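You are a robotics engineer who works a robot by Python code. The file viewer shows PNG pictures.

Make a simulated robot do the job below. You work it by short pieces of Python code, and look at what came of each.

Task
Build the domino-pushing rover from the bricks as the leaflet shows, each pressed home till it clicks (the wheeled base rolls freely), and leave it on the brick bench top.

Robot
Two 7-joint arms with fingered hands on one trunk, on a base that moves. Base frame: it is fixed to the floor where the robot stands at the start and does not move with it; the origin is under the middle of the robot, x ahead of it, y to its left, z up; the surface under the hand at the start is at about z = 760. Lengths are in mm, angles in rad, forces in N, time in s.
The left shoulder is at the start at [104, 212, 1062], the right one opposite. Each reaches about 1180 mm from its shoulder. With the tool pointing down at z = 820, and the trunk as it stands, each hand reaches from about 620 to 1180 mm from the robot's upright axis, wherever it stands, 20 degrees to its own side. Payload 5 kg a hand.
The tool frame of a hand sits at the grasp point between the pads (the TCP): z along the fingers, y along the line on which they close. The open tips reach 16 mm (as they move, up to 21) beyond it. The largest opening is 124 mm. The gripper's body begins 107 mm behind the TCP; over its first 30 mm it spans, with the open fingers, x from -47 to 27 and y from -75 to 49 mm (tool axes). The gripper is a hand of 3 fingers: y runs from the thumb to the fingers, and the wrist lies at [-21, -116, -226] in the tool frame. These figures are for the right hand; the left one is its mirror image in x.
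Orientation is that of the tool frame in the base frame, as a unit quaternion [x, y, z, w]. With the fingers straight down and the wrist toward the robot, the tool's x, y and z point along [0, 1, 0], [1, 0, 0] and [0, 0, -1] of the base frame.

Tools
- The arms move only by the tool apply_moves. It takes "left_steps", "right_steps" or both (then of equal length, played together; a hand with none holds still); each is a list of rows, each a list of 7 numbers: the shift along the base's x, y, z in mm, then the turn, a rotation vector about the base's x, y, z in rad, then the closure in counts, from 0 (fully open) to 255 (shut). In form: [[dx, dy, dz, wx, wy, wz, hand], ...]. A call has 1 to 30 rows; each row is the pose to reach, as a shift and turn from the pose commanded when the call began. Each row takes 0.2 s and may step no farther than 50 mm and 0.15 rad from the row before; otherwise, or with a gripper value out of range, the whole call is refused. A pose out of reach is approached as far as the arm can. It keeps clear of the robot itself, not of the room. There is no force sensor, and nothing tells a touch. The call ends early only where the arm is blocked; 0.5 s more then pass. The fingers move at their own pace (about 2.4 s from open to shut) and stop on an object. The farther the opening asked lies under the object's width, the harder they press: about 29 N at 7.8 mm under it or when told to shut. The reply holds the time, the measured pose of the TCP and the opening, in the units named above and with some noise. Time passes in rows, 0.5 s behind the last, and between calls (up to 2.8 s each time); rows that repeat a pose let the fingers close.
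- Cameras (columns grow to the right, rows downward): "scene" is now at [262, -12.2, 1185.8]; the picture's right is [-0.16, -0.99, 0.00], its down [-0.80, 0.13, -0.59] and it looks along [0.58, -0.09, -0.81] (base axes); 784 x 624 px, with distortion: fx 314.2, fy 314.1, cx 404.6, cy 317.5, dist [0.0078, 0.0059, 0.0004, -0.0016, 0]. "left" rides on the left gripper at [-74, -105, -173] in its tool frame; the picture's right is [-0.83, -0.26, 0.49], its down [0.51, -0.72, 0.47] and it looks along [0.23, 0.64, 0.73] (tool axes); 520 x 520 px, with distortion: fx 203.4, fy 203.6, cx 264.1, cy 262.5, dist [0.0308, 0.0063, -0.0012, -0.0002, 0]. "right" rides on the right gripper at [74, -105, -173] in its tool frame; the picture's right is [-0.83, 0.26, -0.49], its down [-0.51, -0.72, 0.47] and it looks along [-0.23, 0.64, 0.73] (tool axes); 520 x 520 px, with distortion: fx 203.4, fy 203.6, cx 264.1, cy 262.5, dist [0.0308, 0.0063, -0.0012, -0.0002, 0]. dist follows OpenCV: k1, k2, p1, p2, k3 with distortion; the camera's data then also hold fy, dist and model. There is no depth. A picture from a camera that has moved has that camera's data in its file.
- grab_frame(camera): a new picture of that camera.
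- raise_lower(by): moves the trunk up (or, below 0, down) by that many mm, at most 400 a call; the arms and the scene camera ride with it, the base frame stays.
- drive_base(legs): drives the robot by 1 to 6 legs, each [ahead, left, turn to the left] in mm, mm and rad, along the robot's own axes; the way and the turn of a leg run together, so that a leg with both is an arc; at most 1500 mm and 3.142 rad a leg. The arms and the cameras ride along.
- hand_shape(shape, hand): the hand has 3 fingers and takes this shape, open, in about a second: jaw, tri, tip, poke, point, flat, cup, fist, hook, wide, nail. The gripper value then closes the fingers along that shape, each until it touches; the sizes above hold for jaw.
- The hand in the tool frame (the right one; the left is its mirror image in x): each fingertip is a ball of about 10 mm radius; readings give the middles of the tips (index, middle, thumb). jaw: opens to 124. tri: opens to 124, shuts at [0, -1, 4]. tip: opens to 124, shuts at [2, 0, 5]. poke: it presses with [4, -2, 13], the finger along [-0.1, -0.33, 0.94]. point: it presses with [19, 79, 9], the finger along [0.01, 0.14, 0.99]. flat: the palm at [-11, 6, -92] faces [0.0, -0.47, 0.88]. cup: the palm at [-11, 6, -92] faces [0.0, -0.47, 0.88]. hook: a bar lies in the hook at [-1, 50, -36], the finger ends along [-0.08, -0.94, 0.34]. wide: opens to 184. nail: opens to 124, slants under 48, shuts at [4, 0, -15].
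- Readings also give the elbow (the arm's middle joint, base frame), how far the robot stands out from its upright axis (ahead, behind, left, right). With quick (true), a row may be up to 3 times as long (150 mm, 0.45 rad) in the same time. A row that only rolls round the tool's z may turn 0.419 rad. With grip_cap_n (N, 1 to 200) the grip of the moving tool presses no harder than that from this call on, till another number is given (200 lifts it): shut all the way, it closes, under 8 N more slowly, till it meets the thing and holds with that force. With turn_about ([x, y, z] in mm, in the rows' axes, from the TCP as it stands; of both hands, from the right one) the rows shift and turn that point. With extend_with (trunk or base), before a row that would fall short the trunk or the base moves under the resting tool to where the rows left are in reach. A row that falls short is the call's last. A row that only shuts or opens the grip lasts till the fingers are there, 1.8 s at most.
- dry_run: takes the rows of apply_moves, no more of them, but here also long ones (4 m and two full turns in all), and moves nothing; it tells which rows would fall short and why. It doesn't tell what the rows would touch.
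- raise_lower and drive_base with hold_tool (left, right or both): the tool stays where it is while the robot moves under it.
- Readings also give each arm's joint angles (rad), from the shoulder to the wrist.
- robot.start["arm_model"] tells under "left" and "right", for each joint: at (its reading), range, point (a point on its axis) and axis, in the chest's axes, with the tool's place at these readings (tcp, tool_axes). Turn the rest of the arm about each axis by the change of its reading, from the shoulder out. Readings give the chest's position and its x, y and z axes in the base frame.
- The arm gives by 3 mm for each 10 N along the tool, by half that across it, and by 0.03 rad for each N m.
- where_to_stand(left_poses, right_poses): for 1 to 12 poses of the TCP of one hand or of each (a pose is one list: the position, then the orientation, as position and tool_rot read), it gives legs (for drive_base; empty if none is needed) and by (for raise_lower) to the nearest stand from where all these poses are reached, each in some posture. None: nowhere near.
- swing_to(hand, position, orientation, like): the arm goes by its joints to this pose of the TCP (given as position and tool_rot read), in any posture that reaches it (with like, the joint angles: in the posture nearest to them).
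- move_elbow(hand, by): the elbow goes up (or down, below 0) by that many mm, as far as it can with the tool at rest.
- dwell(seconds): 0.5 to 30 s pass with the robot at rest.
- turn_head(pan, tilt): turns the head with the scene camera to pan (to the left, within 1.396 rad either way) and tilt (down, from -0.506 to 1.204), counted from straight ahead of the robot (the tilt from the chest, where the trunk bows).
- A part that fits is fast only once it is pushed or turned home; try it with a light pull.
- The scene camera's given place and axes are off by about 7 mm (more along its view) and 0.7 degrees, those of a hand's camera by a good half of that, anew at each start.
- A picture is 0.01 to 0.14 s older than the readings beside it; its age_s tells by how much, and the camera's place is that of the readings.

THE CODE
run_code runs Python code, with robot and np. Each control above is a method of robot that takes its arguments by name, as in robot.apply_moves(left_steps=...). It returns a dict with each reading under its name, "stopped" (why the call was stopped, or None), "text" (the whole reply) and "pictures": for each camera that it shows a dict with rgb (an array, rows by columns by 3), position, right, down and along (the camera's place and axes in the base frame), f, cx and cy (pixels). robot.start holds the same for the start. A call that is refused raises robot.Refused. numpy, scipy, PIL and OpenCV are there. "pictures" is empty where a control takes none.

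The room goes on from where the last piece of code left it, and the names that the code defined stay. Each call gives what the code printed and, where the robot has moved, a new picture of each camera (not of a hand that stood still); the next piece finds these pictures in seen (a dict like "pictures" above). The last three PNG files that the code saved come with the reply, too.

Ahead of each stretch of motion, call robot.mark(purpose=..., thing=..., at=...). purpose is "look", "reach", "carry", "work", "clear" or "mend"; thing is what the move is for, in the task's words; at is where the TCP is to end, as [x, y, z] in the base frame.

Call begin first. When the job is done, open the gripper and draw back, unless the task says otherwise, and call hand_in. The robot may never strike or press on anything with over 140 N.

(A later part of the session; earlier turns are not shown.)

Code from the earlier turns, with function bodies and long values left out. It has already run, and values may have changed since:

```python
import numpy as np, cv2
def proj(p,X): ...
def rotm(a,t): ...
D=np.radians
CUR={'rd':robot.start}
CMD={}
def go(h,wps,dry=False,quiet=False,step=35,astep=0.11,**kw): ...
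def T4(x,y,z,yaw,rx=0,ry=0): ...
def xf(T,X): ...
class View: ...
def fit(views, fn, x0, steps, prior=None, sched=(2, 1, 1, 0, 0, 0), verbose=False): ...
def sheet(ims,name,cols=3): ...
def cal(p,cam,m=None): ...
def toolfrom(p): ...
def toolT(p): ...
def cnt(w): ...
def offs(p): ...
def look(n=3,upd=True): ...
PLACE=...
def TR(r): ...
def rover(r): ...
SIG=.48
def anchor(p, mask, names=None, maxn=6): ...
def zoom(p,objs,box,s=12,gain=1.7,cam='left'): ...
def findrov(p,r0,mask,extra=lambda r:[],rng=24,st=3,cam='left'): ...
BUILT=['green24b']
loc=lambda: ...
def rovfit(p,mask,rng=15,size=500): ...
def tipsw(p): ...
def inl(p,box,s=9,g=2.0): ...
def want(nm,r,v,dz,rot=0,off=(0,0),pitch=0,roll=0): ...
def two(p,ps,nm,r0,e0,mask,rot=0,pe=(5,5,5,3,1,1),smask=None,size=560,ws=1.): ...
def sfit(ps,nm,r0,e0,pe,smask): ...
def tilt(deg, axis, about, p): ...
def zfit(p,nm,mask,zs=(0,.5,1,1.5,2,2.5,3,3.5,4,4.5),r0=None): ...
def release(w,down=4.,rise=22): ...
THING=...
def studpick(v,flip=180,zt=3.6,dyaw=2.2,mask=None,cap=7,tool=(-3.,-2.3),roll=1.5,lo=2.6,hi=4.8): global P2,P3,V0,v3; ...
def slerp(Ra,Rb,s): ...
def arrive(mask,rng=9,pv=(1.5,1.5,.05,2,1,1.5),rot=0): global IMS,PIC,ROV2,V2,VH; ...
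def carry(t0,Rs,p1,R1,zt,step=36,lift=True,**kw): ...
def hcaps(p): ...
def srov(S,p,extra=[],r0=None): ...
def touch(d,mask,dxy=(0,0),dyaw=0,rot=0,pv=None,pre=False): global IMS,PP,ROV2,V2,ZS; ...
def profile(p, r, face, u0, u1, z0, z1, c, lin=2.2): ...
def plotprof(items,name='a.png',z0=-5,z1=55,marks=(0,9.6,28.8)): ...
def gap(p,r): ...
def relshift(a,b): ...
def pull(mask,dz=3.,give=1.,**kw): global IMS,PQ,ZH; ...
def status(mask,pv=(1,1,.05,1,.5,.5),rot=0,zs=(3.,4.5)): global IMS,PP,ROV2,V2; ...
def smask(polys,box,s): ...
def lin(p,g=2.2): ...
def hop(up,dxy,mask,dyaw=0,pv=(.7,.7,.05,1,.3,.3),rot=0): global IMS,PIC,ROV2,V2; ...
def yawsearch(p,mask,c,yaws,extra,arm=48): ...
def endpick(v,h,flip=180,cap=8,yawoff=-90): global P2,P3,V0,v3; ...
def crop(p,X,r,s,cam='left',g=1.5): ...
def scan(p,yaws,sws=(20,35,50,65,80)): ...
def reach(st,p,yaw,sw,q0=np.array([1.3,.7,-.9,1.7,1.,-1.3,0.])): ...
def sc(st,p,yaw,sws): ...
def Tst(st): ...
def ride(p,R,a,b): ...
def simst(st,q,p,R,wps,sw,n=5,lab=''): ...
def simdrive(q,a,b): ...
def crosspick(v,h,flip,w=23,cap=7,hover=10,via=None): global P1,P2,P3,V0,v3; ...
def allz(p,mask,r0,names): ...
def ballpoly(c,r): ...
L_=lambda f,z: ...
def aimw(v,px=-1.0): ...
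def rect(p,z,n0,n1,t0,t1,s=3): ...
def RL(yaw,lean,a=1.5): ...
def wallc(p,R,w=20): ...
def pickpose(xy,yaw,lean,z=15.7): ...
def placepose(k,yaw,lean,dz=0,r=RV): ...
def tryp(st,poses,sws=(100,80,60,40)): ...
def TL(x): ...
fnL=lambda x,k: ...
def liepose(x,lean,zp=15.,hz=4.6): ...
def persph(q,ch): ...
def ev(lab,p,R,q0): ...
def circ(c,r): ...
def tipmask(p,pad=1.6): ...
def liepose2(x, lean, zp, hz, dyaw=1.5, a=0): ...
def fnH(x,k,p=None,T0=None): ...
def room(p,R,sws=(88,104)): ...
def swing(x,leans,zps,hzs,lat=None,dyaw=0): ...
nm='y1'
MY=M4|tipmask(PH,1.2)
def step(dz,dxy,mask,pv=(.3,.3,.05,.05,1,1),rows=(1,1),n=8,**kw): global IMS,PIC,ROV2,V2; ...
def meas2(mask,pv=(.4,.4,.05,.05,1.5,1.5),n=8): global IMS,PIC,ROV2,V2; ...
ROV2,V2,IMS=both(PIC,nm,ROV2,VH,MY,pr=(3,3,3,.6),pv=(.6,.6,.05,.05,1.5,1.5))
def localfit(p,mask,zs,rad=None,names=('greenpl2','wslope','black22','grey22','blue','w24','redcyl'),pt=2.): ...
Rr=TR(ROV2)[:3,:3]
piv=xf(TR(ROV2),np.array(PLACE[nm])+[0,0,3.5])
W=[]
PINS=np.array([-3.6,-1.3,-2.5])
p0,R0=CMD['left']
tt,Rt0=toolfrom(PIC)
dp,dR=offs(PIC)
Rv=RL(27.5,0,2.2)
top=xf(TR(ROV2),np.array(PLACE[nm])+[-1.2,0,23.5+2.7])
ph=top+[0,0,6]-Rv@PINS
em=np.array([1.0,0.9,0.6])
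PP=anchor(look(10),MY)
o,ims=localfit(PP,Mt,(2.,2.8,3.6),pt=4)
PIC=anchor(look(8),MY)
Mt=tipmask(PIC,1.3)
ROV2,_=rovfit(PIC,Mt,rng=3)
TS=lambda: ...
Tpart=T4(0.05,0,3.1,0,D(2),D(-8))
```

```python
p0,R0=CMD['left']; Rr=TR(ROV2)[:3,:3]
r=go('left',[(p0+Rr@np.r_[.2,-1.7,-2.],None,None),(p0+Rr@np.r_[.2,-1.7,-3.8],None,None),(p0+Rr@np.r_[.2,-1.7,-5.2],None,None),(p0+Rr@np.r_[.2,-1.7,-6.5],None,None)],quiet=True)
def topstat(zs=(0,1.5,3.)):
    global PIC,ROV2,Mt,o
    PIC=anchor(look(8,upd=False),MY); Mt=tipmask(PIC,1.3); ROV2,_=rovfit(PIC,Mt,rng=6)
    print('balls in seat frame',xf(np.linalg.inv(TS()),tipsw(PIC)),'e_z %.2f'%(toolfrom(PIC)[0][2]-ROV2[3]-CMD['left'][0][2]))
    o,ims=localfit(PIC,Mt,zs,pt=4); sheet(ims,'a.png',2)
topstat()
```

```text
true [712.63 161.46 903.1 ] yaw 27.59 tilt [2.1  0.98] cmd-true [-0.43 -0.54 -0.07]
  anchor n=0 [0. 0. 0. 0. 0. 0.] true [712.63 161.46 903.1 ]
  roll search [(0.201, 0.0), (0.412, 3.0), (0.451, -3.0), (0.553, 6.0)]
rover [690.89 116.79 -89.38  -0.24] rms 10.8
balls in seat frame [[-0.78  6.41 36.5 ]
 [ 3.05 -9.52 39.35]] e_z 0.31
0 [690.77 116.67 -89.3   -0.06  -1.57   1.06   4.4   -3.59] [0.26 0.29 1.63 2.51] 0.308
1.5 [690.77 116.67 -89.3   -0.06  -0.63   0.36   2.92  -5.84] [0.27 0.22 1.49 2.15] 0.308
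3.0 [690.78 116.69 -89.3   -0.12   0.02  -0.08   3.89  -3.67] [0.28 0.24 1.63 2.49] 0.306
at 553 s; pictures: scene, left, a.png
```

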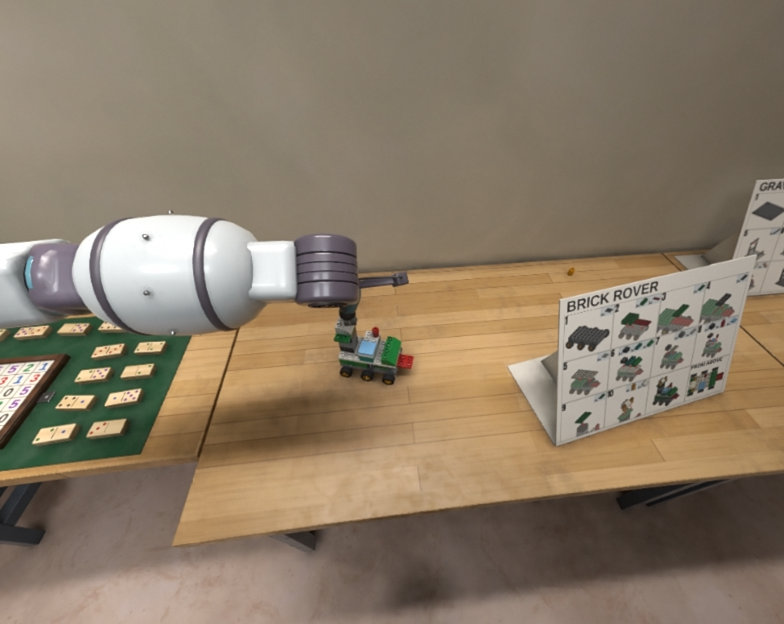

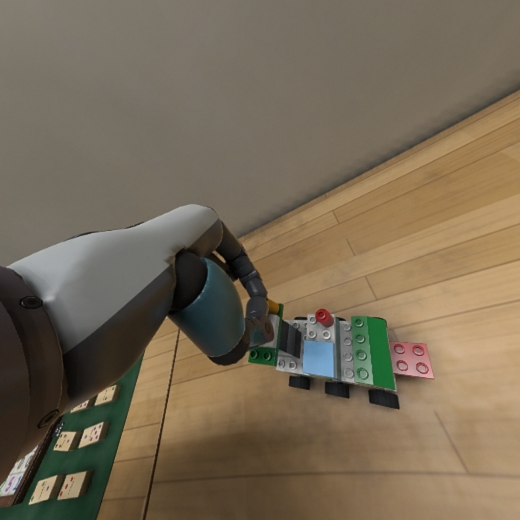

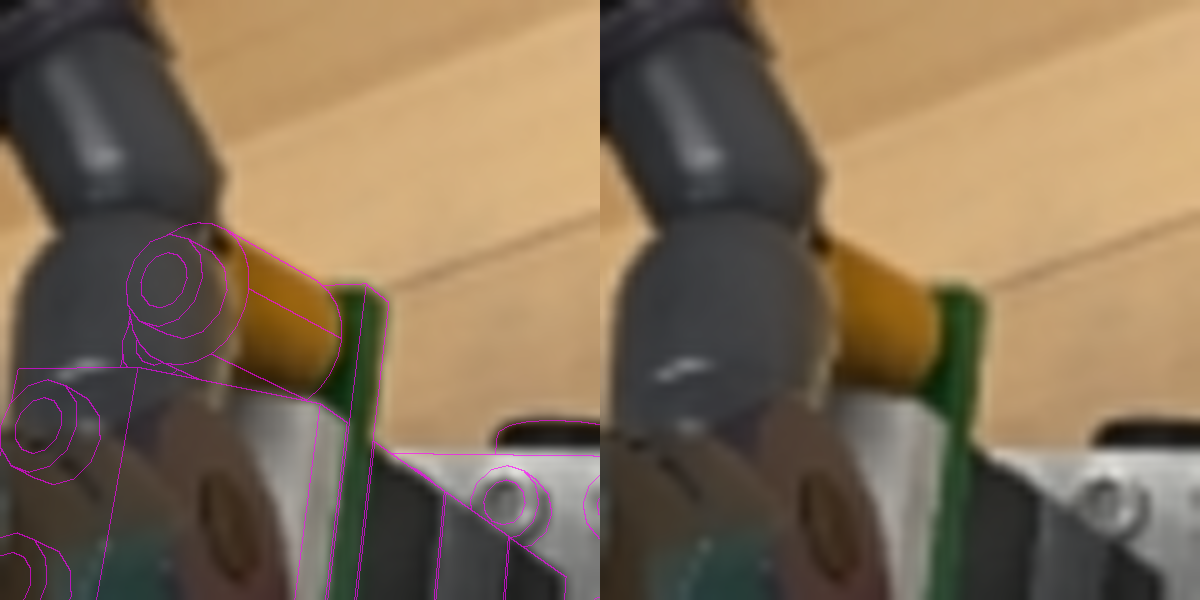

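```python
p0,R0=CMD['left']
r=go('left',[(p0+[0,0,-1.3],None,None),(p0+[0,0,-2.6],None,None)],quiet=True); topstat(); print(CUR['rd']['left_fingertips'])
```

```text
true [713.16 162.13 901.21] yaw 27.63 tilt [2.17 1.01] cmd-true [-0.96 -1.21 -0.79]
  anchor n=0 [0. 0. 0. 0. 0. 0.] true [713.16 162.13 901.21]
  roll search [(0.306, 3.0), (0.348, 0.0), (0.514, 6.0), (0.531, -3.0)]
rover [691.53 115.22 -89.37  -0.47] rms 10.9
balls in seat frame [[-3.35  5.67 35.33]
 [ 0.84 -9.61 37.68]] e_z 1.26
0 [691.43 115.17 -89.24  -0.43  -1.84   1.53   8.48  -2.22] [0.25 0.29 1.15 1.95] 0.301
1.5 [691.44 115.17 -89.24  -0.44  -0.89   0.76   6.74  -4.53] [0.26 0.23 1.41 2.26] 0.302
3.0 [691.43 115.18 -89.24  -0.45  -0.05   0.22   2.83  -5.07] [0.23 0.22 1.52 1.83] 0.306
[[-6.4, 5.8, -14.3], [12.5, -2.8, -70.9], [-3.2, -9.6, -17.3]]
at 554 s; pictures: scene, a.png
```

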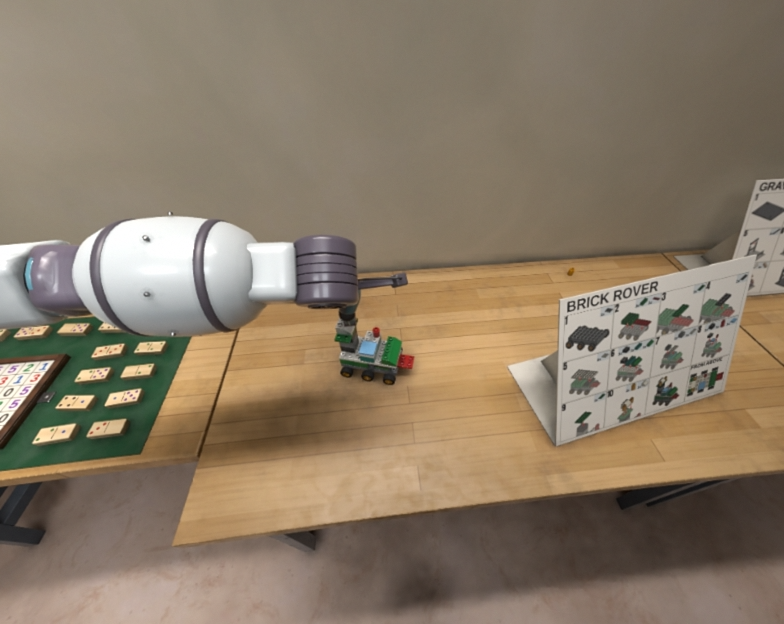

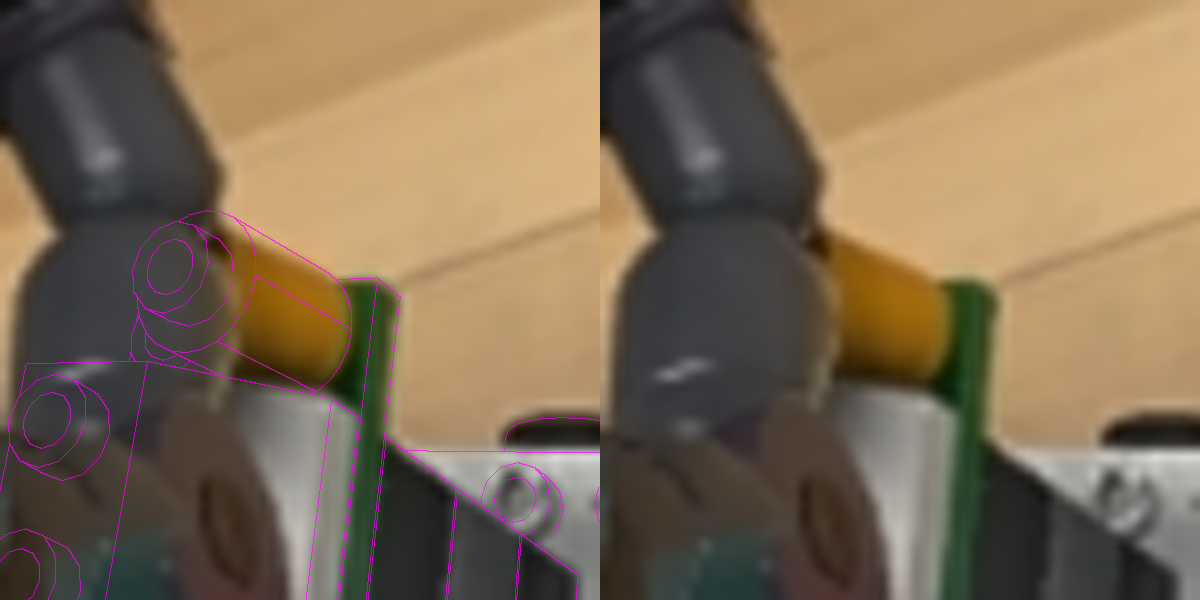

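```python
def tiltfit(p,mask,z,starts=((0,-8),(4,-14),(6,-20)),pl=.3,pt=10):
    best=[]
    for s in starts:
        def fn(x,k): return [o for o in rover(ROV2) if o[0]!=nm]+[(nm,TS()@T4(x[0],x[1],x[4],0,D(x[2]),D(x[3])))]
        x0=np.r_[0,0,s,z]; ob=fn(x0,0); vw=View(cal(p,'left'),ob,focus=[len(ob)-1],mask=mask,sig=SIG,pad=5,SS=8)
        x,sd=fit([vw],fn,x0,(.3,.3,1,1,.3),prior=(pl,pl,pt,pt,1.5),sched=(1,0,0,0,0,0,0,0)); print(x,sd,'%.3f'%vw.cost); best.append((vw.cost,x))
    x=min(best,key=lambda t:t[0])[1]; return x,zoom(p,fn(x,0),(250,280,300,330),s=14,gain=1.5)
PP=anchor(look(16,upd=False),MY); Mt=tipmask(PP,.6)
x,ims=tiltfit(PP,Mt,3.); sheet(ims,'a.png',2)
```

```text
true [713.16 162.13 901.21] yaw 27.63 tilt [2.17 1.01] cmd-true [-0.96 -1.21 -0.79]
  anchor n=0 [0. 0. 0. 0. 0. 0.] true [713.16 162.13 901.21]
[ -0.08  -0.12   2.99 -12.58   2.81] [0.24 0.2  1.13 1.7  0.56] 0.246
[ -0.06  -0.09   2.29 -13.86   2.44] [0.23 0.2  1.44 1.85 0.59] 0.244
[ -0.04  -0.09   2.63 -13.63   2.56] [0.23 0.2  1.23 1.68 0.54] 0.244
at 554 s; pictures: a.png
```

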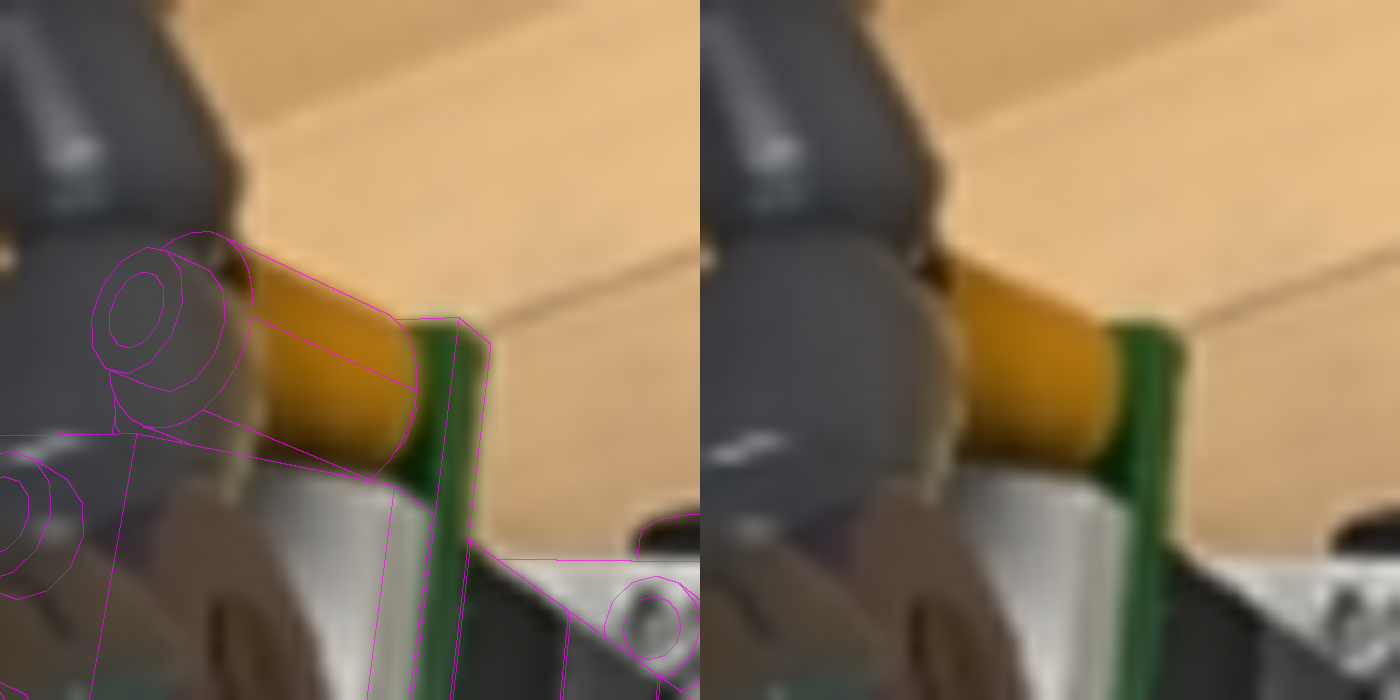

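```python
p0,R0=CMD['left']
robot.mark(purpose='mend',thing=THING[nm],at=[713.,166.,896.])
r=go('left',[(p0+[0,0,4.5],None,None,5),(p0+[0,1,5],None,cnt(22))],quiet=True)
PP=anchor(look(12),MY); Mt=tipmask(PP,1.0); ROV2,_=rovfit(PP,Mt,rng=6)
x,ims=tiltfit(PP,Mt,2.8,starts=((2,-8),(3,-14))); sheet(ims,'a.png',2)
print('balls in seat frame',xf(np.linalg.inv(TS()),tipsw(PP)))
```

```text
true [712.71 163.47 905.29] yaw 27.66 tilt [2.11 0.99] cmd-true [-0.51 -1.55  0.14]
  anchor n=0 [0. 0. 0. 0. 0. 0.] true [712.71 163.47 905.29]
  roll search [(0.27, 0.0), (0.366, -3.0), (0.494, 3.0), (0.497, -6.0)]
rover [690.61 116.03 -89.39  -0.54] rms 10.7
[ -0.09  -0.1    2.84 -12.87   1.99] [0.22 0.17 0.84 1.01 0.46] 0.175
[ -0.07   0.11   3.98 -12.63   2.11] [0.22 0.18 0.84 1.05 0.45] 0.179
balls in seat frame [[-11.93  18.36  41.26]
 [  5.27 -19.51  39.37]]
at 555 s; pictures: scene, left, a.png
```

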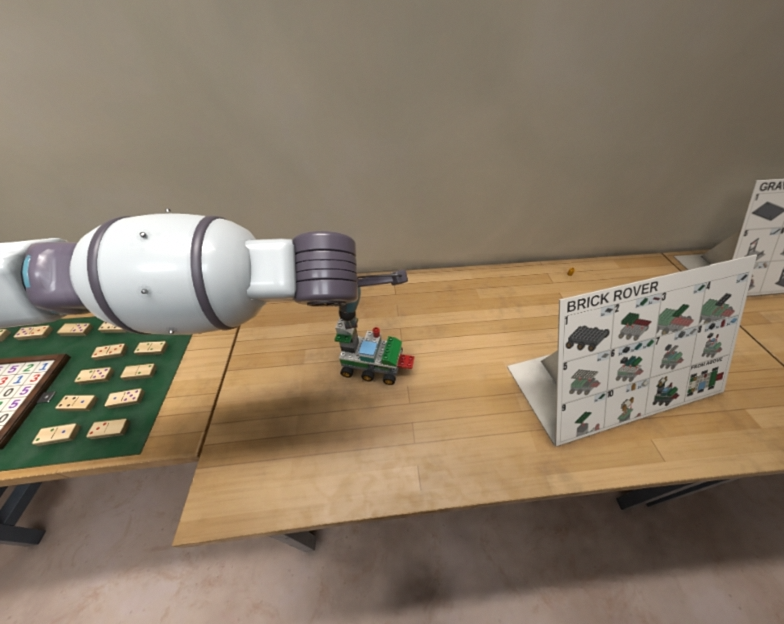

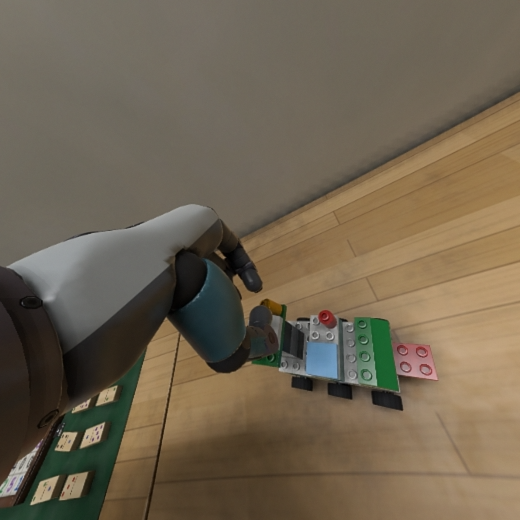

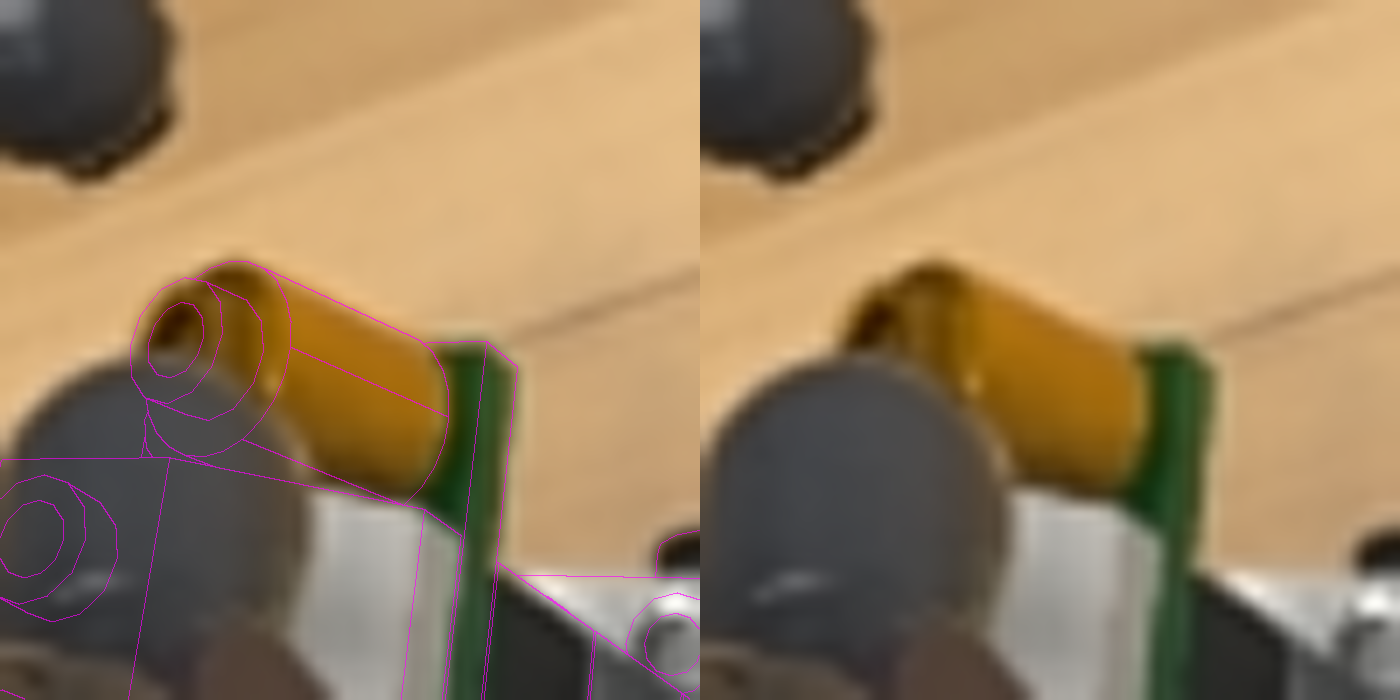

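```python
print(CUR['rd']['left_fingertips'])
b=xf(np.linalg.inv(TS()),tipsw(PP))[0]
p0,R0=CMD['left']; Rr=TR(ROV2)[:3,:3]; d=np.array([0.,-1.2,39.5])-b; print(d)
robot.mark(purpose='work',thing=THING[nm],at=[float(x) for x in toolfrom(PP)[0]+Rr@(d+[0,0,-6])])
r=go('left',[(p0+Rr@np.r_[d[:2]*.45,1.0],None,None,12),(p0+Rr@np.r_[d[:2]*.9,0.5],None,None,12),(p0+Rr@d,None,None,12)],quiet=True,grip_cap_n=30)
PP=anchor(look(10),MY); Mt=tipmask(PP,1.0); ROV2,_=rovfit(PP,Mt,rng=6)
def tiltfit(p,mask,z,starts=((0,-8),(4,-14),(6,-20)),pl=.3,pt=10):
    best=[]
    for s in starts:
        def fn(x,k): return [o for o in rover(ROV2) if o[0]!=nm]+[(nm,TS()@T4(x[0],x[1],x[4],0,D(x[2]),D(x[3])))]
        x0=np.r_[0,0,s,z]; ob=fn(x0,0); vw=View(cal(p,'left'),ob,focus=[len(ob)-1],mask=mask,sig=SIG,pad=5,SS=8)
        x,sd=fit([vw],fn,x0,(.3,.3,1,1,.3),prior=(pl,pl,pt,pt,1.5),sched=(1,0,0,0,0,0,0,0)); print('   x,y,rx,ry,z',x,sd,'%.3f'%vw.cost); best.append((vw.cost,x))
    x=min(best,key=lambda t:t[0])[1]; u=proj(cal(p,'left'),xf(TS(),[0,0,14])[None])[0].astype(int)
    return x,zoom(p,fn(x,0),(u[0]-28,u[1]-28,u[0]+28,u[1]+28),s=12,gain=1.5)
x,ims=tiltfit(PP,Mt,2.2,starts=((3,-12),)); sheet(ims,'a.png',2)
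print('balls in seat frame',xf(np.linalg.inv(TS()),tipsw(PP)),CUR['rd']['left_fingertips'],'e_z %.2f'%(toolfrom(PP)[0][2]-ROV2[3]-CMD['left'][0][2]))
```

```text
[[-4.8, 20.4, -15.5], [13.1, -4.9, -60.0], [-2.9, -21.2, -15.3]]
[ 11.93 -19.56  -1.76]
  true [692.76 150.37 903.63] yaw 27.61 tilt [2.13 0.95] cmd-true [ 0.   -0.59  0.03]
  anchor n=0 [0. 0. 0. 0. 0. 0.] true [692.76 150.37 903.63]
  roll search [(0.186, 0.0), (0.309, 3.0), (0.335, -3.0), (0.405, -6.0)]
rover [690.8  115.5  -89.37   0.01] rms 10.4
   x,y,rx,ry,z [ -0.13  -0.01   2.84 -14.6    1.88] [0.22 0.22 1.03 0.97 0.41] 0.193
balls in seat frame [[  0.32  -1.02  38.3 ]
 [ 17.81 -41.11  38.92]] [[-5.1, 21.2, -14.7], [12.1, -3.9, -57.1], [-2.5, -22.4, -17.1]] e_z -0.04
at 556 s; pictures: scene, left, a.png
```

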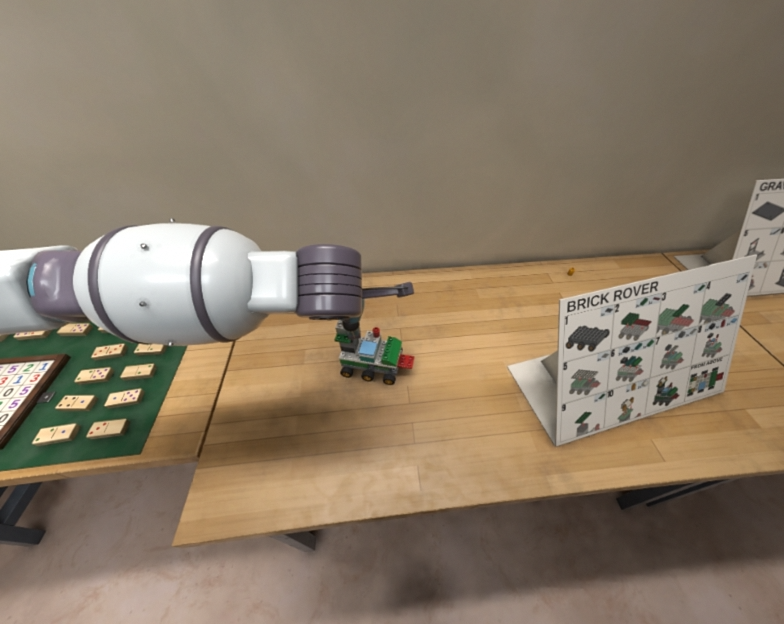

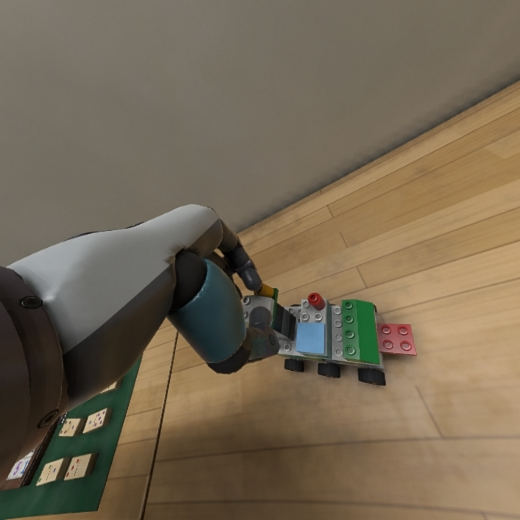

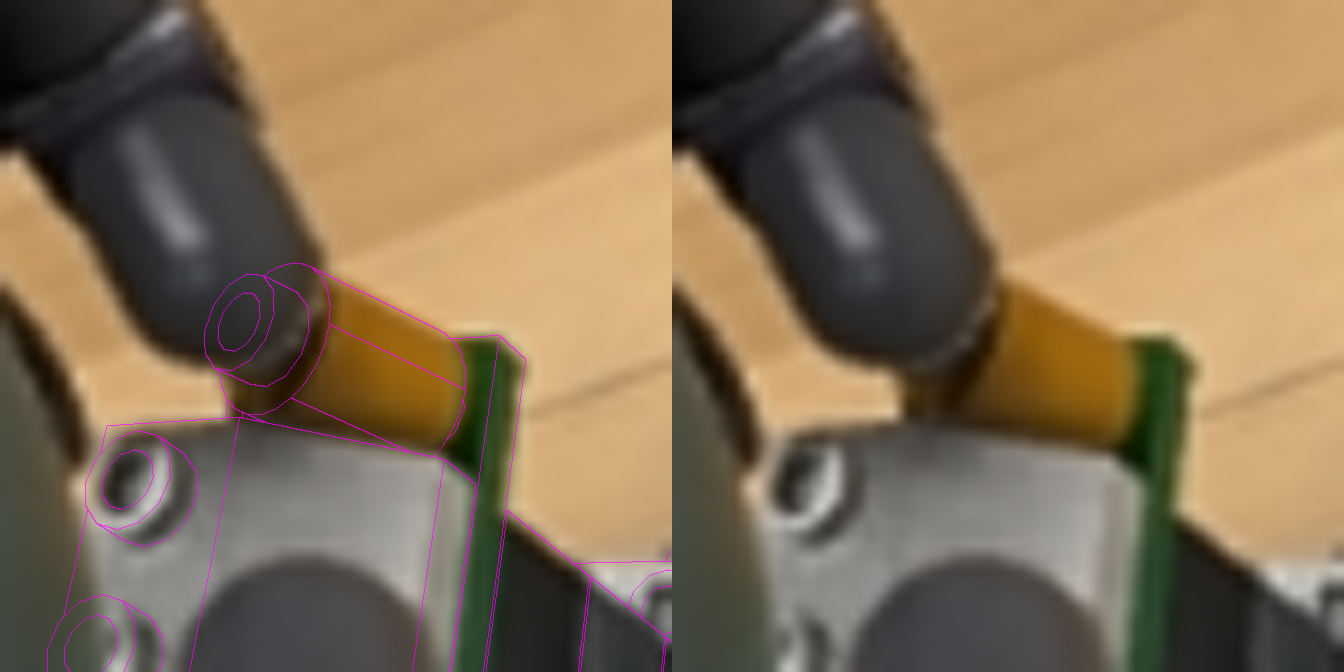

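```python
p0,R0=CMD['left']; Rr=TR(ROV2)[:3,:3]
r=go('left',[(p0+Rr@np.r_[-.7,0,-z],None,None) for z in (2,3.6,5.2,6.8)],quiet=True)
def topstat2(st=((3,-12),(0,-2)),z=1.5):
    global PP,Mt,ROV2,x
    PP=anchor(look(10,upd=False),MY); Mt=tipmask(PP,1.0); ROV2,_=rovfit(PP,Mt,rng=9)
    x,ims=tiltfit(PP,Mt,z,starts=st); sheet(ims,'a.png',2)
    print('balls in seat frame',xf(np.linalg.inv(TS()),tipsw(PP)),CUR['rd']['left_fingertips'],'e_z %.2f'%(toolfrom(PP)[0][2]-ROV2[3]-CMD['left'][0][2]))
topstat2()
```

```text
true [694.07 150.54 898.07] yaw 27.66 tilt [2.38 1.11] cmd-true [-1.32 -0.06 -1.2 ]
  anchor n=0 [0. 0. 0. 0. 0. 0.] true [694.07 150.54 898.07]
  roll search [(0.166, -6.0), (0.307, -9.0), (0.318, -3.0), (0.417, 0.0)]
rover [691.18 121.8  -89.27  -0.77] rms 9.9
   x,y,rx,ry,z [0.11 0.04 3.1  0.61 0.4 ] [0.25 0.23 1.68 1.61 0.69] 0.259
   x,y,rx,ry,z [-0.03  0.03  2.89  3.8   0.41] [0.24 0.23 1.51 1.47 0.65] 0.241
balls in seat frame [[  6.53  -0.16  33.61]
 [ 23.98 -40.27  34.01]] [[-5.1, 21.2, -14.7], [12.1, -3.9, -57.1], [-2.5, -22.4, -17.1]] e_z 1.97
at 558 s; pictures: scene, left, a.png
```

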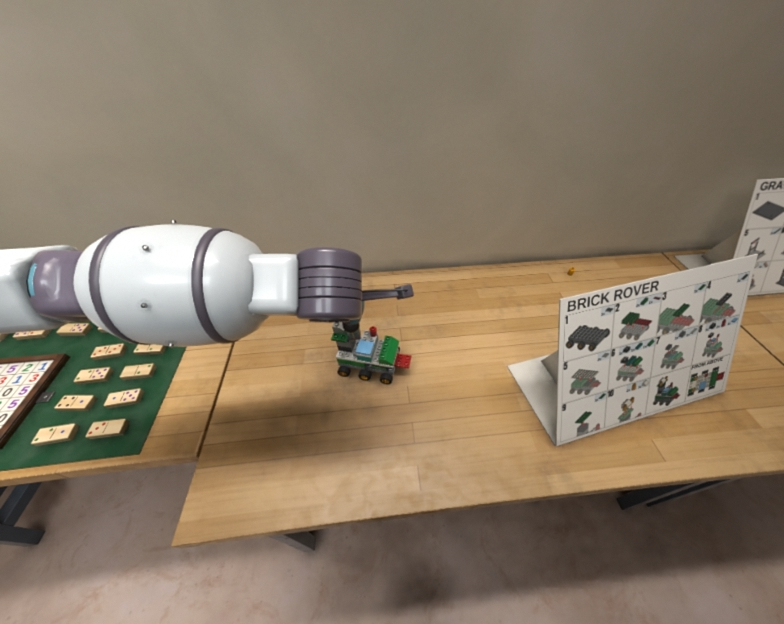

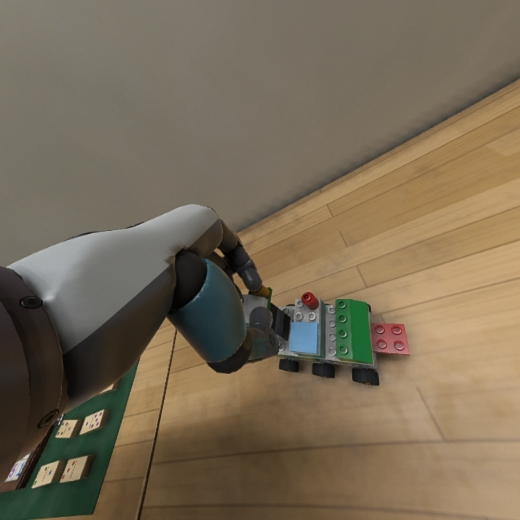

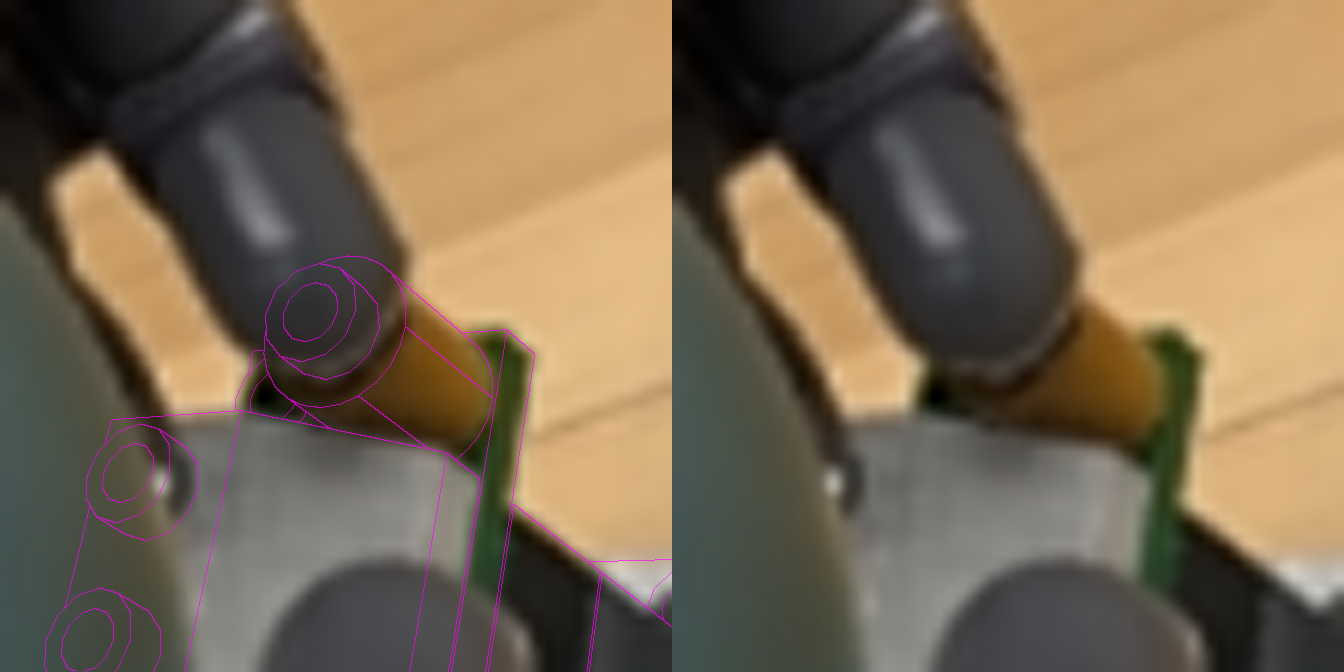

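```python
PIN=np.array([-3.3,-1.0,-3.7])
p0,R0=CMD['left']; tt,Rt0=toolfrom(PP); em=np.array([0.7,0.7,0.4])
pg_=xf(TS(),[0,0,15.4])-Rt0@PIN; print(tt,pg_)
robot.mark(purpose='reach',thing=THING[nm],at=[float(v_) for v_ in pg_])
pc=pg_-em; zt=p0[2]+7.5
r=go('left',[(np.r_[p0[:2],zt-1],None,None,7),(np.r_[p0[:2]*.5+pc[:2]*.5,zt],None,None,14),(np.r_[pc[:2],zt-1],None,None,14),(pc,None,None,5.5)],quiet=True)
topstat2(st=((0,0),),z=.3)
print(xf(np.linalg.inv(toolT(PP)),xf(TS(),[0,0,15.4])))
```

```text
[694.07 150.54 898.07] [714.17 165.56 891.86]
  true [713.7  165.98 891.12] yaw 27.68 tilt [2.06 1.  ] cmd-true [-0.23 -1.12  0.34]
  anchor n=0 [0. 0. 0. 0. 0. 0.] true [713.7  165.98 891.12]
  roll search [(0.233, 0.0), (0.328, -3.0), (0.429, 3.0), (0.478, -6.0)]
rover [691.64 122.88 -89.36  -0.45] rms 10.1
   x,y,rx,ry,z [-0.08 -0.17  1.69  1.95  0.99] [0.23 0.19 0.61 0.76 0.47] 0.212
balls in seat frame [[ -8.    19.58  26.54]
 [  9.84 -20.88  26.87]] [[-5.0, 21.7, -15.0], [12.1, -3.9, -57.1], [-2.5, -22.4, -17.1]] e_z 0.11
[-3.21  0.19 -4.71]
at 559 s; pictures: scene, left, a.png
```

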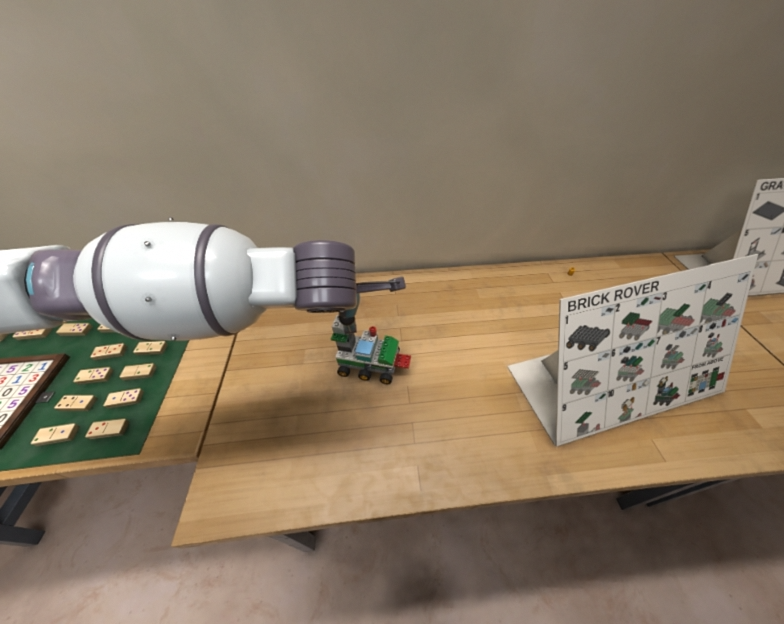

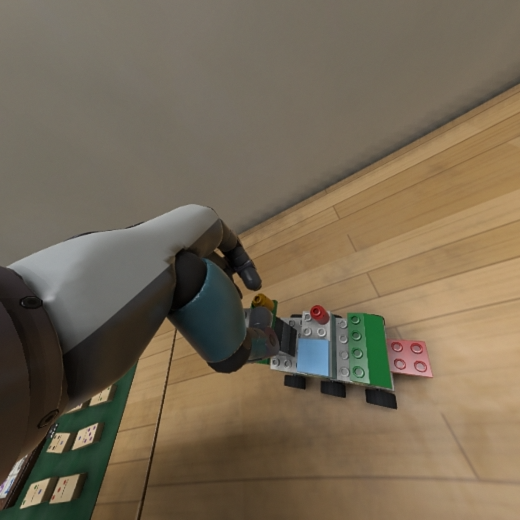

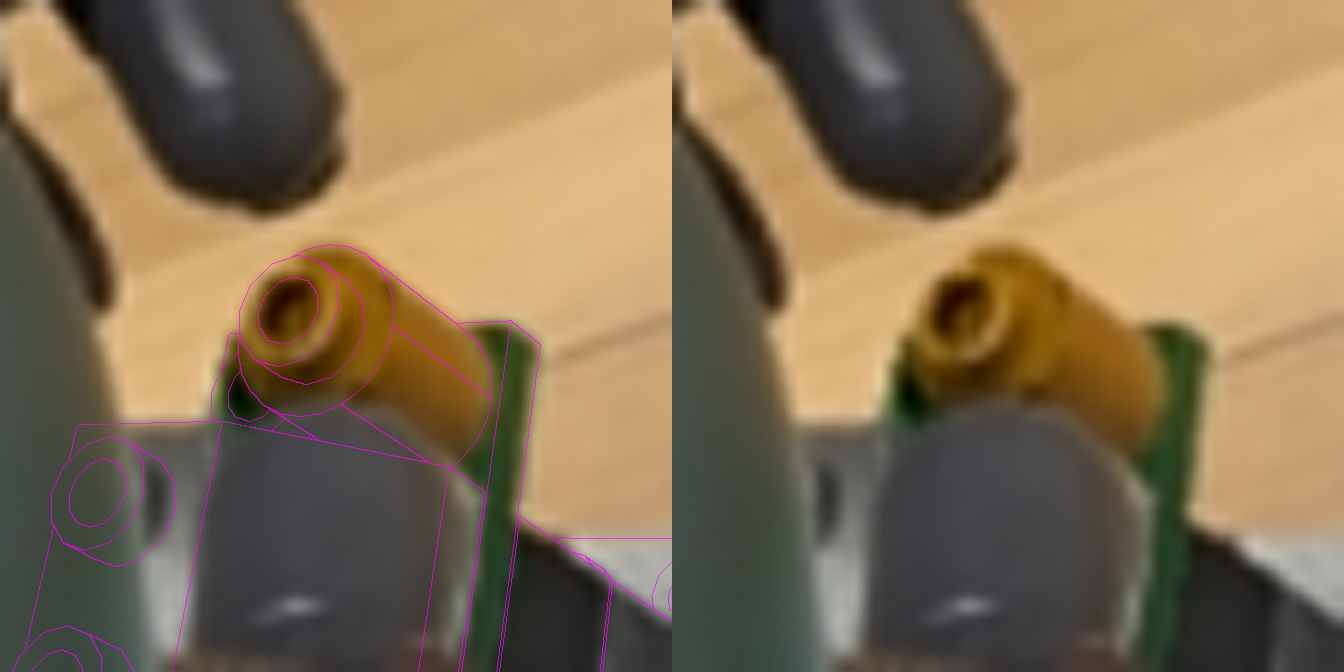

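```python
p0,R0=CMD['left']; Rr=TR(ROV2)[:3,:3]
robot.mark(purpose='work',thing=THING[nm],at=[714.,166.,891.])
r=go('left',[(p0+Rr@np.r_[-.3,.7,.7],None,255),(None,None,None),(None,None,None)],grip_cap_n=7)
topstat2(st=((0,0),),z=.3)
```

```text
left t 560.3 pos [714.5 165.2 894. ] err [0.33 0.03 1.84] yaw 27.7 rerr(deg) [ 0.02  0.09 -0.04] w 7.6 q [ 1.63  0.98 -1.48  2.24  0.58 -1.63  1.73] elb [423.3, 533.1, 1147.6] tips [[-6.1, 13.8, -14.1], [12.1, -3.9, -57.1], [-3.7, -16.0, -16.9]]
  true [714.06 165.53 893.85] yaw 27.69 tilt [2.12 1.01] cmd-true [ 0.11 -0.37 -1.68]
  anchor n=0 [0. 0. 0. 0. 0. 0.] true [714.06 165.53 893.85]
  roll search [(0.228, 0.0), (0.348, 3.0), (0.417, -3.0), (0.476, 6.0)]
rover [690.86 122.09 -89.35   0.5 ] rms 10.4
   x,y,rx,ry,z [ 0.01 -0.08  4.35  4.    1.79] [0.26 0.22 1.33 1.53 0.72] 0.376
balls in seat frame [[ -3.77  14.22  27.12]
 [  7.67 -13.49  28.69]] [[-6.1, 13.8, -14.1], [12.1, -3.9, -57.1], [-3.7, -16.0, -16.9]] e_z 1.18
at 560 s; pictures: scene, left, a.png
```

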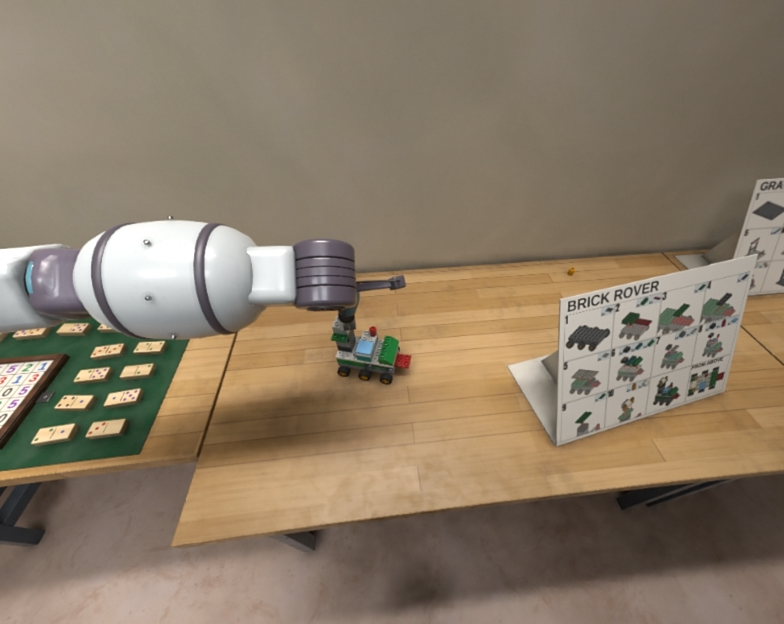

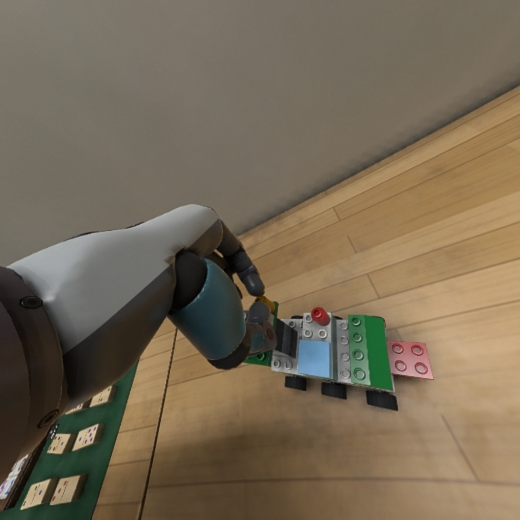

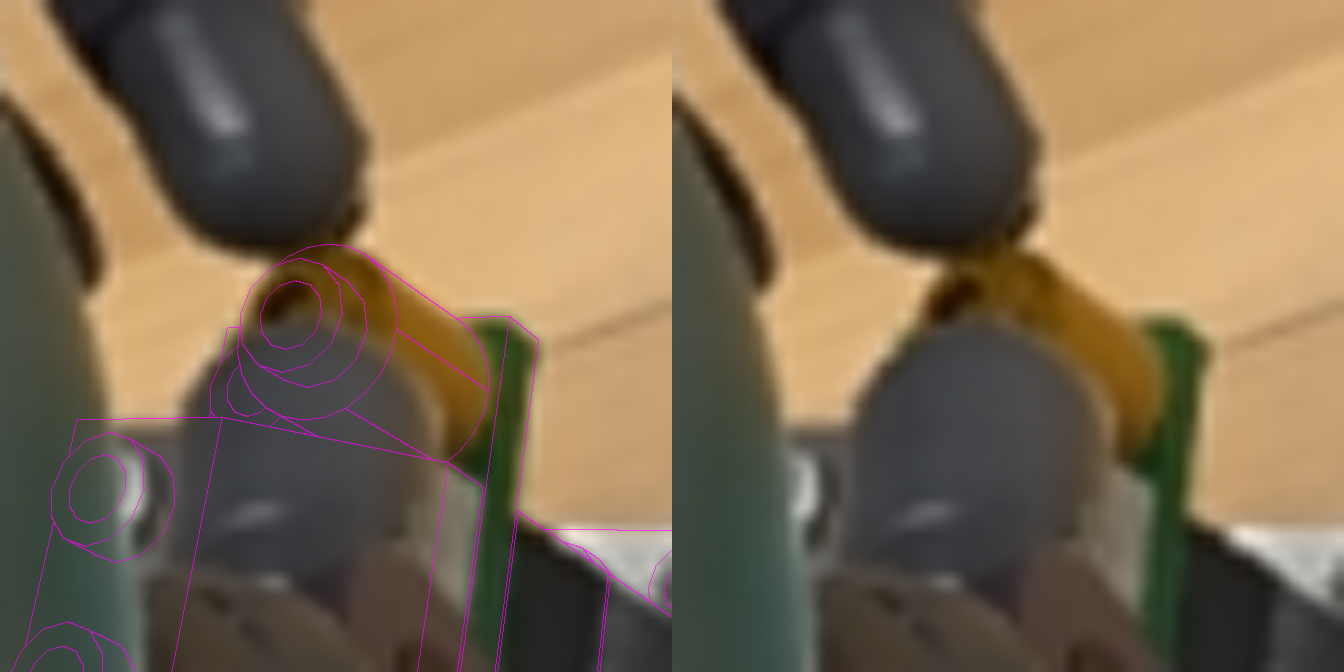

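```python
PA=PP; p0,R0=CMD['left']
r=go('left',[(p0+[0,0,-z],None,None) for z in (1.2,2.6,4.2,4.2)],quiet=True,grip_cap_n=10)
topstat2(st=((0,0),),z=.3); zfit(PP,nm,Mt,zs=(-1,-.5,0,.5,1,1.5,2,2.5))
```

```text
true [714.83 165.45 892.06] yaw 27.67 tilt [2.21 0.89] cmd-true [-0.67 -0.28 -4.1 ]
  anchor n=0 [0. 0. 0. 0. 0. 0.] true [714.83 165.45 892.06]
  roll search [(0.211, 0.0), (0.334, 3.0), (0.425, -3.0), (0.465, 6.0)]
rover [691.11 121.48 -89.34  -0.06] rms 10.1
   x,y,rx,ry,z [-0.05  0.11  0.8  -0.51 -0.03] [0.24 0.21 1.26 1.35 0.62] 0.311
balls in seat frame [[ -4.31  14.73  25.92]
 [  6.18 -13.14  27.58]] [[-6.1, 13.8, -14.1], [11.8, -3.6, -67.1], [-2.8, -15.7, -17.0]] e_z 4.16
   zfit [0.38 0.34 0.33 0.34 0.37 0.39 0.43 0.47] -> -0.05
at 561 s; pictures: scene, a.png
```

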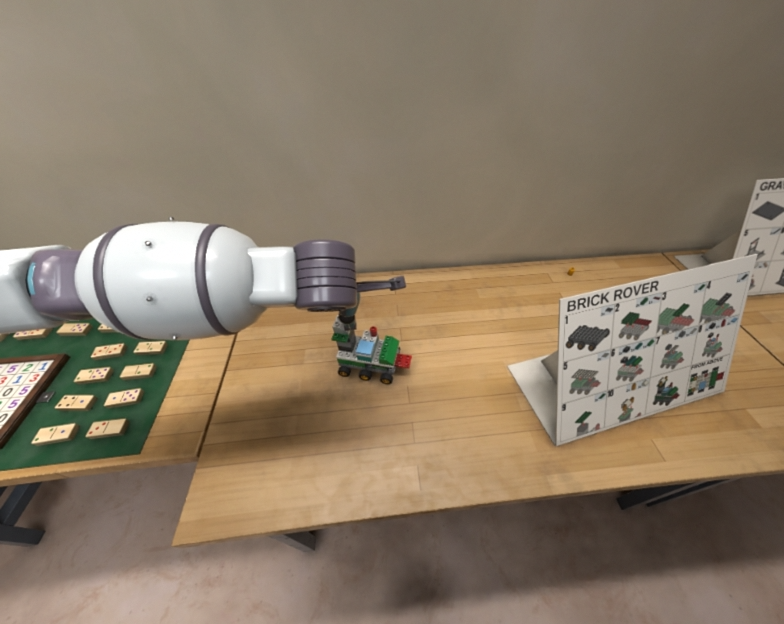

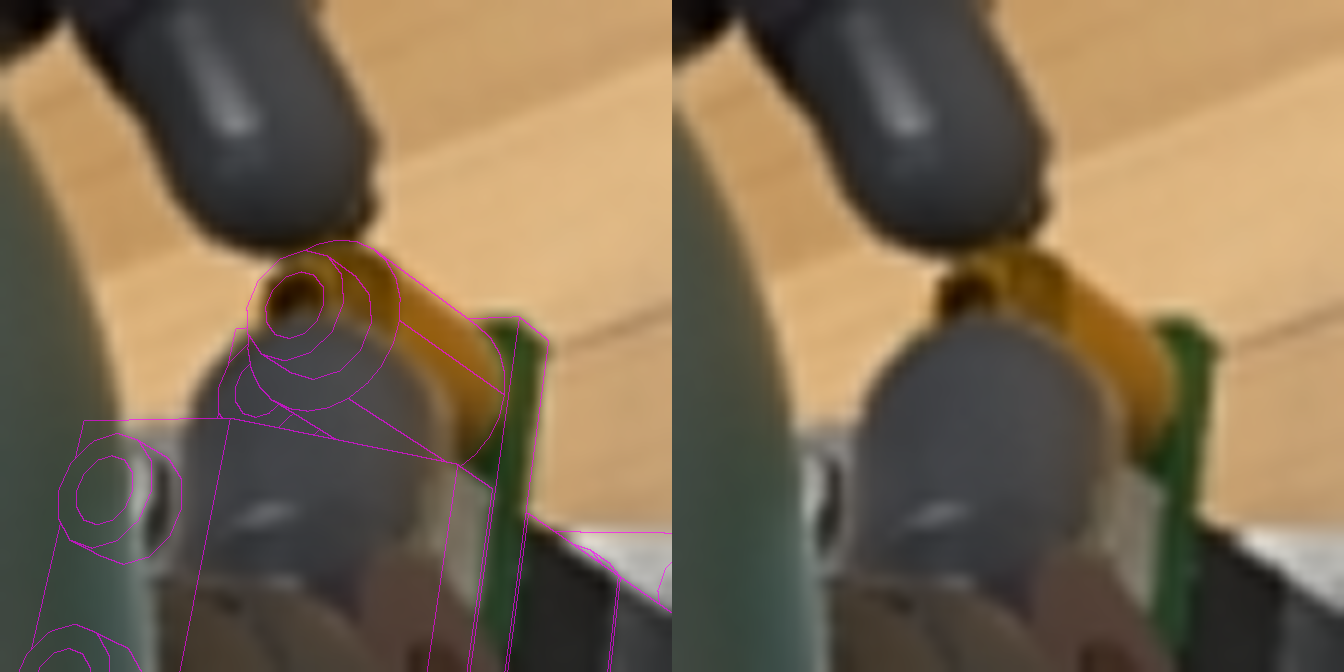

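```python
BUILT.append(nm)
robot.mark(purpose='work',thing=THING[nm],at=[714.,165.,896.])
x=pull(Mt,dz=3.8,give=.8,grip_cap_n=9); print(CUR['rd']['left_fingertips'],CUR['rd']['left_width'])
ob=[(n,TR(x[:4])@T4(0,0,0,0,D(x[4]),D(x[5]))@T) for n,T in loc()]
sheet(IMS+zoom(PQ,ob,(240,275,296,331),s=11,gain=1.5),'a.png',3)
```

```text
true [714.46 165.68 895.44] yaw 27.62 tilt [2.03 0.96] cmd-true [-0.29 -0.51  0.31]
  anchor n=0 [0. 0. 0. 0. 0. 0.] true [714.46 165.68 895.44]
  roll search [(0.227, -3.0), (0.231, -1.5), (0.361, -4.5), (0.367, 0.0)]
rover x,y,yaw,dz,roll,pitch [690.95 124.24 -89.27   1.38   0.22   1.15] rms 10.6
   hand rose 2.6 over its seat height; part rose 2.3
[[-6.1, 13.8, -14.1], [11.8, -1.8, -70.9], [-2.5, -16.2, -15.8]] 7.2
at 562 s; pictures: scene, a.png
```

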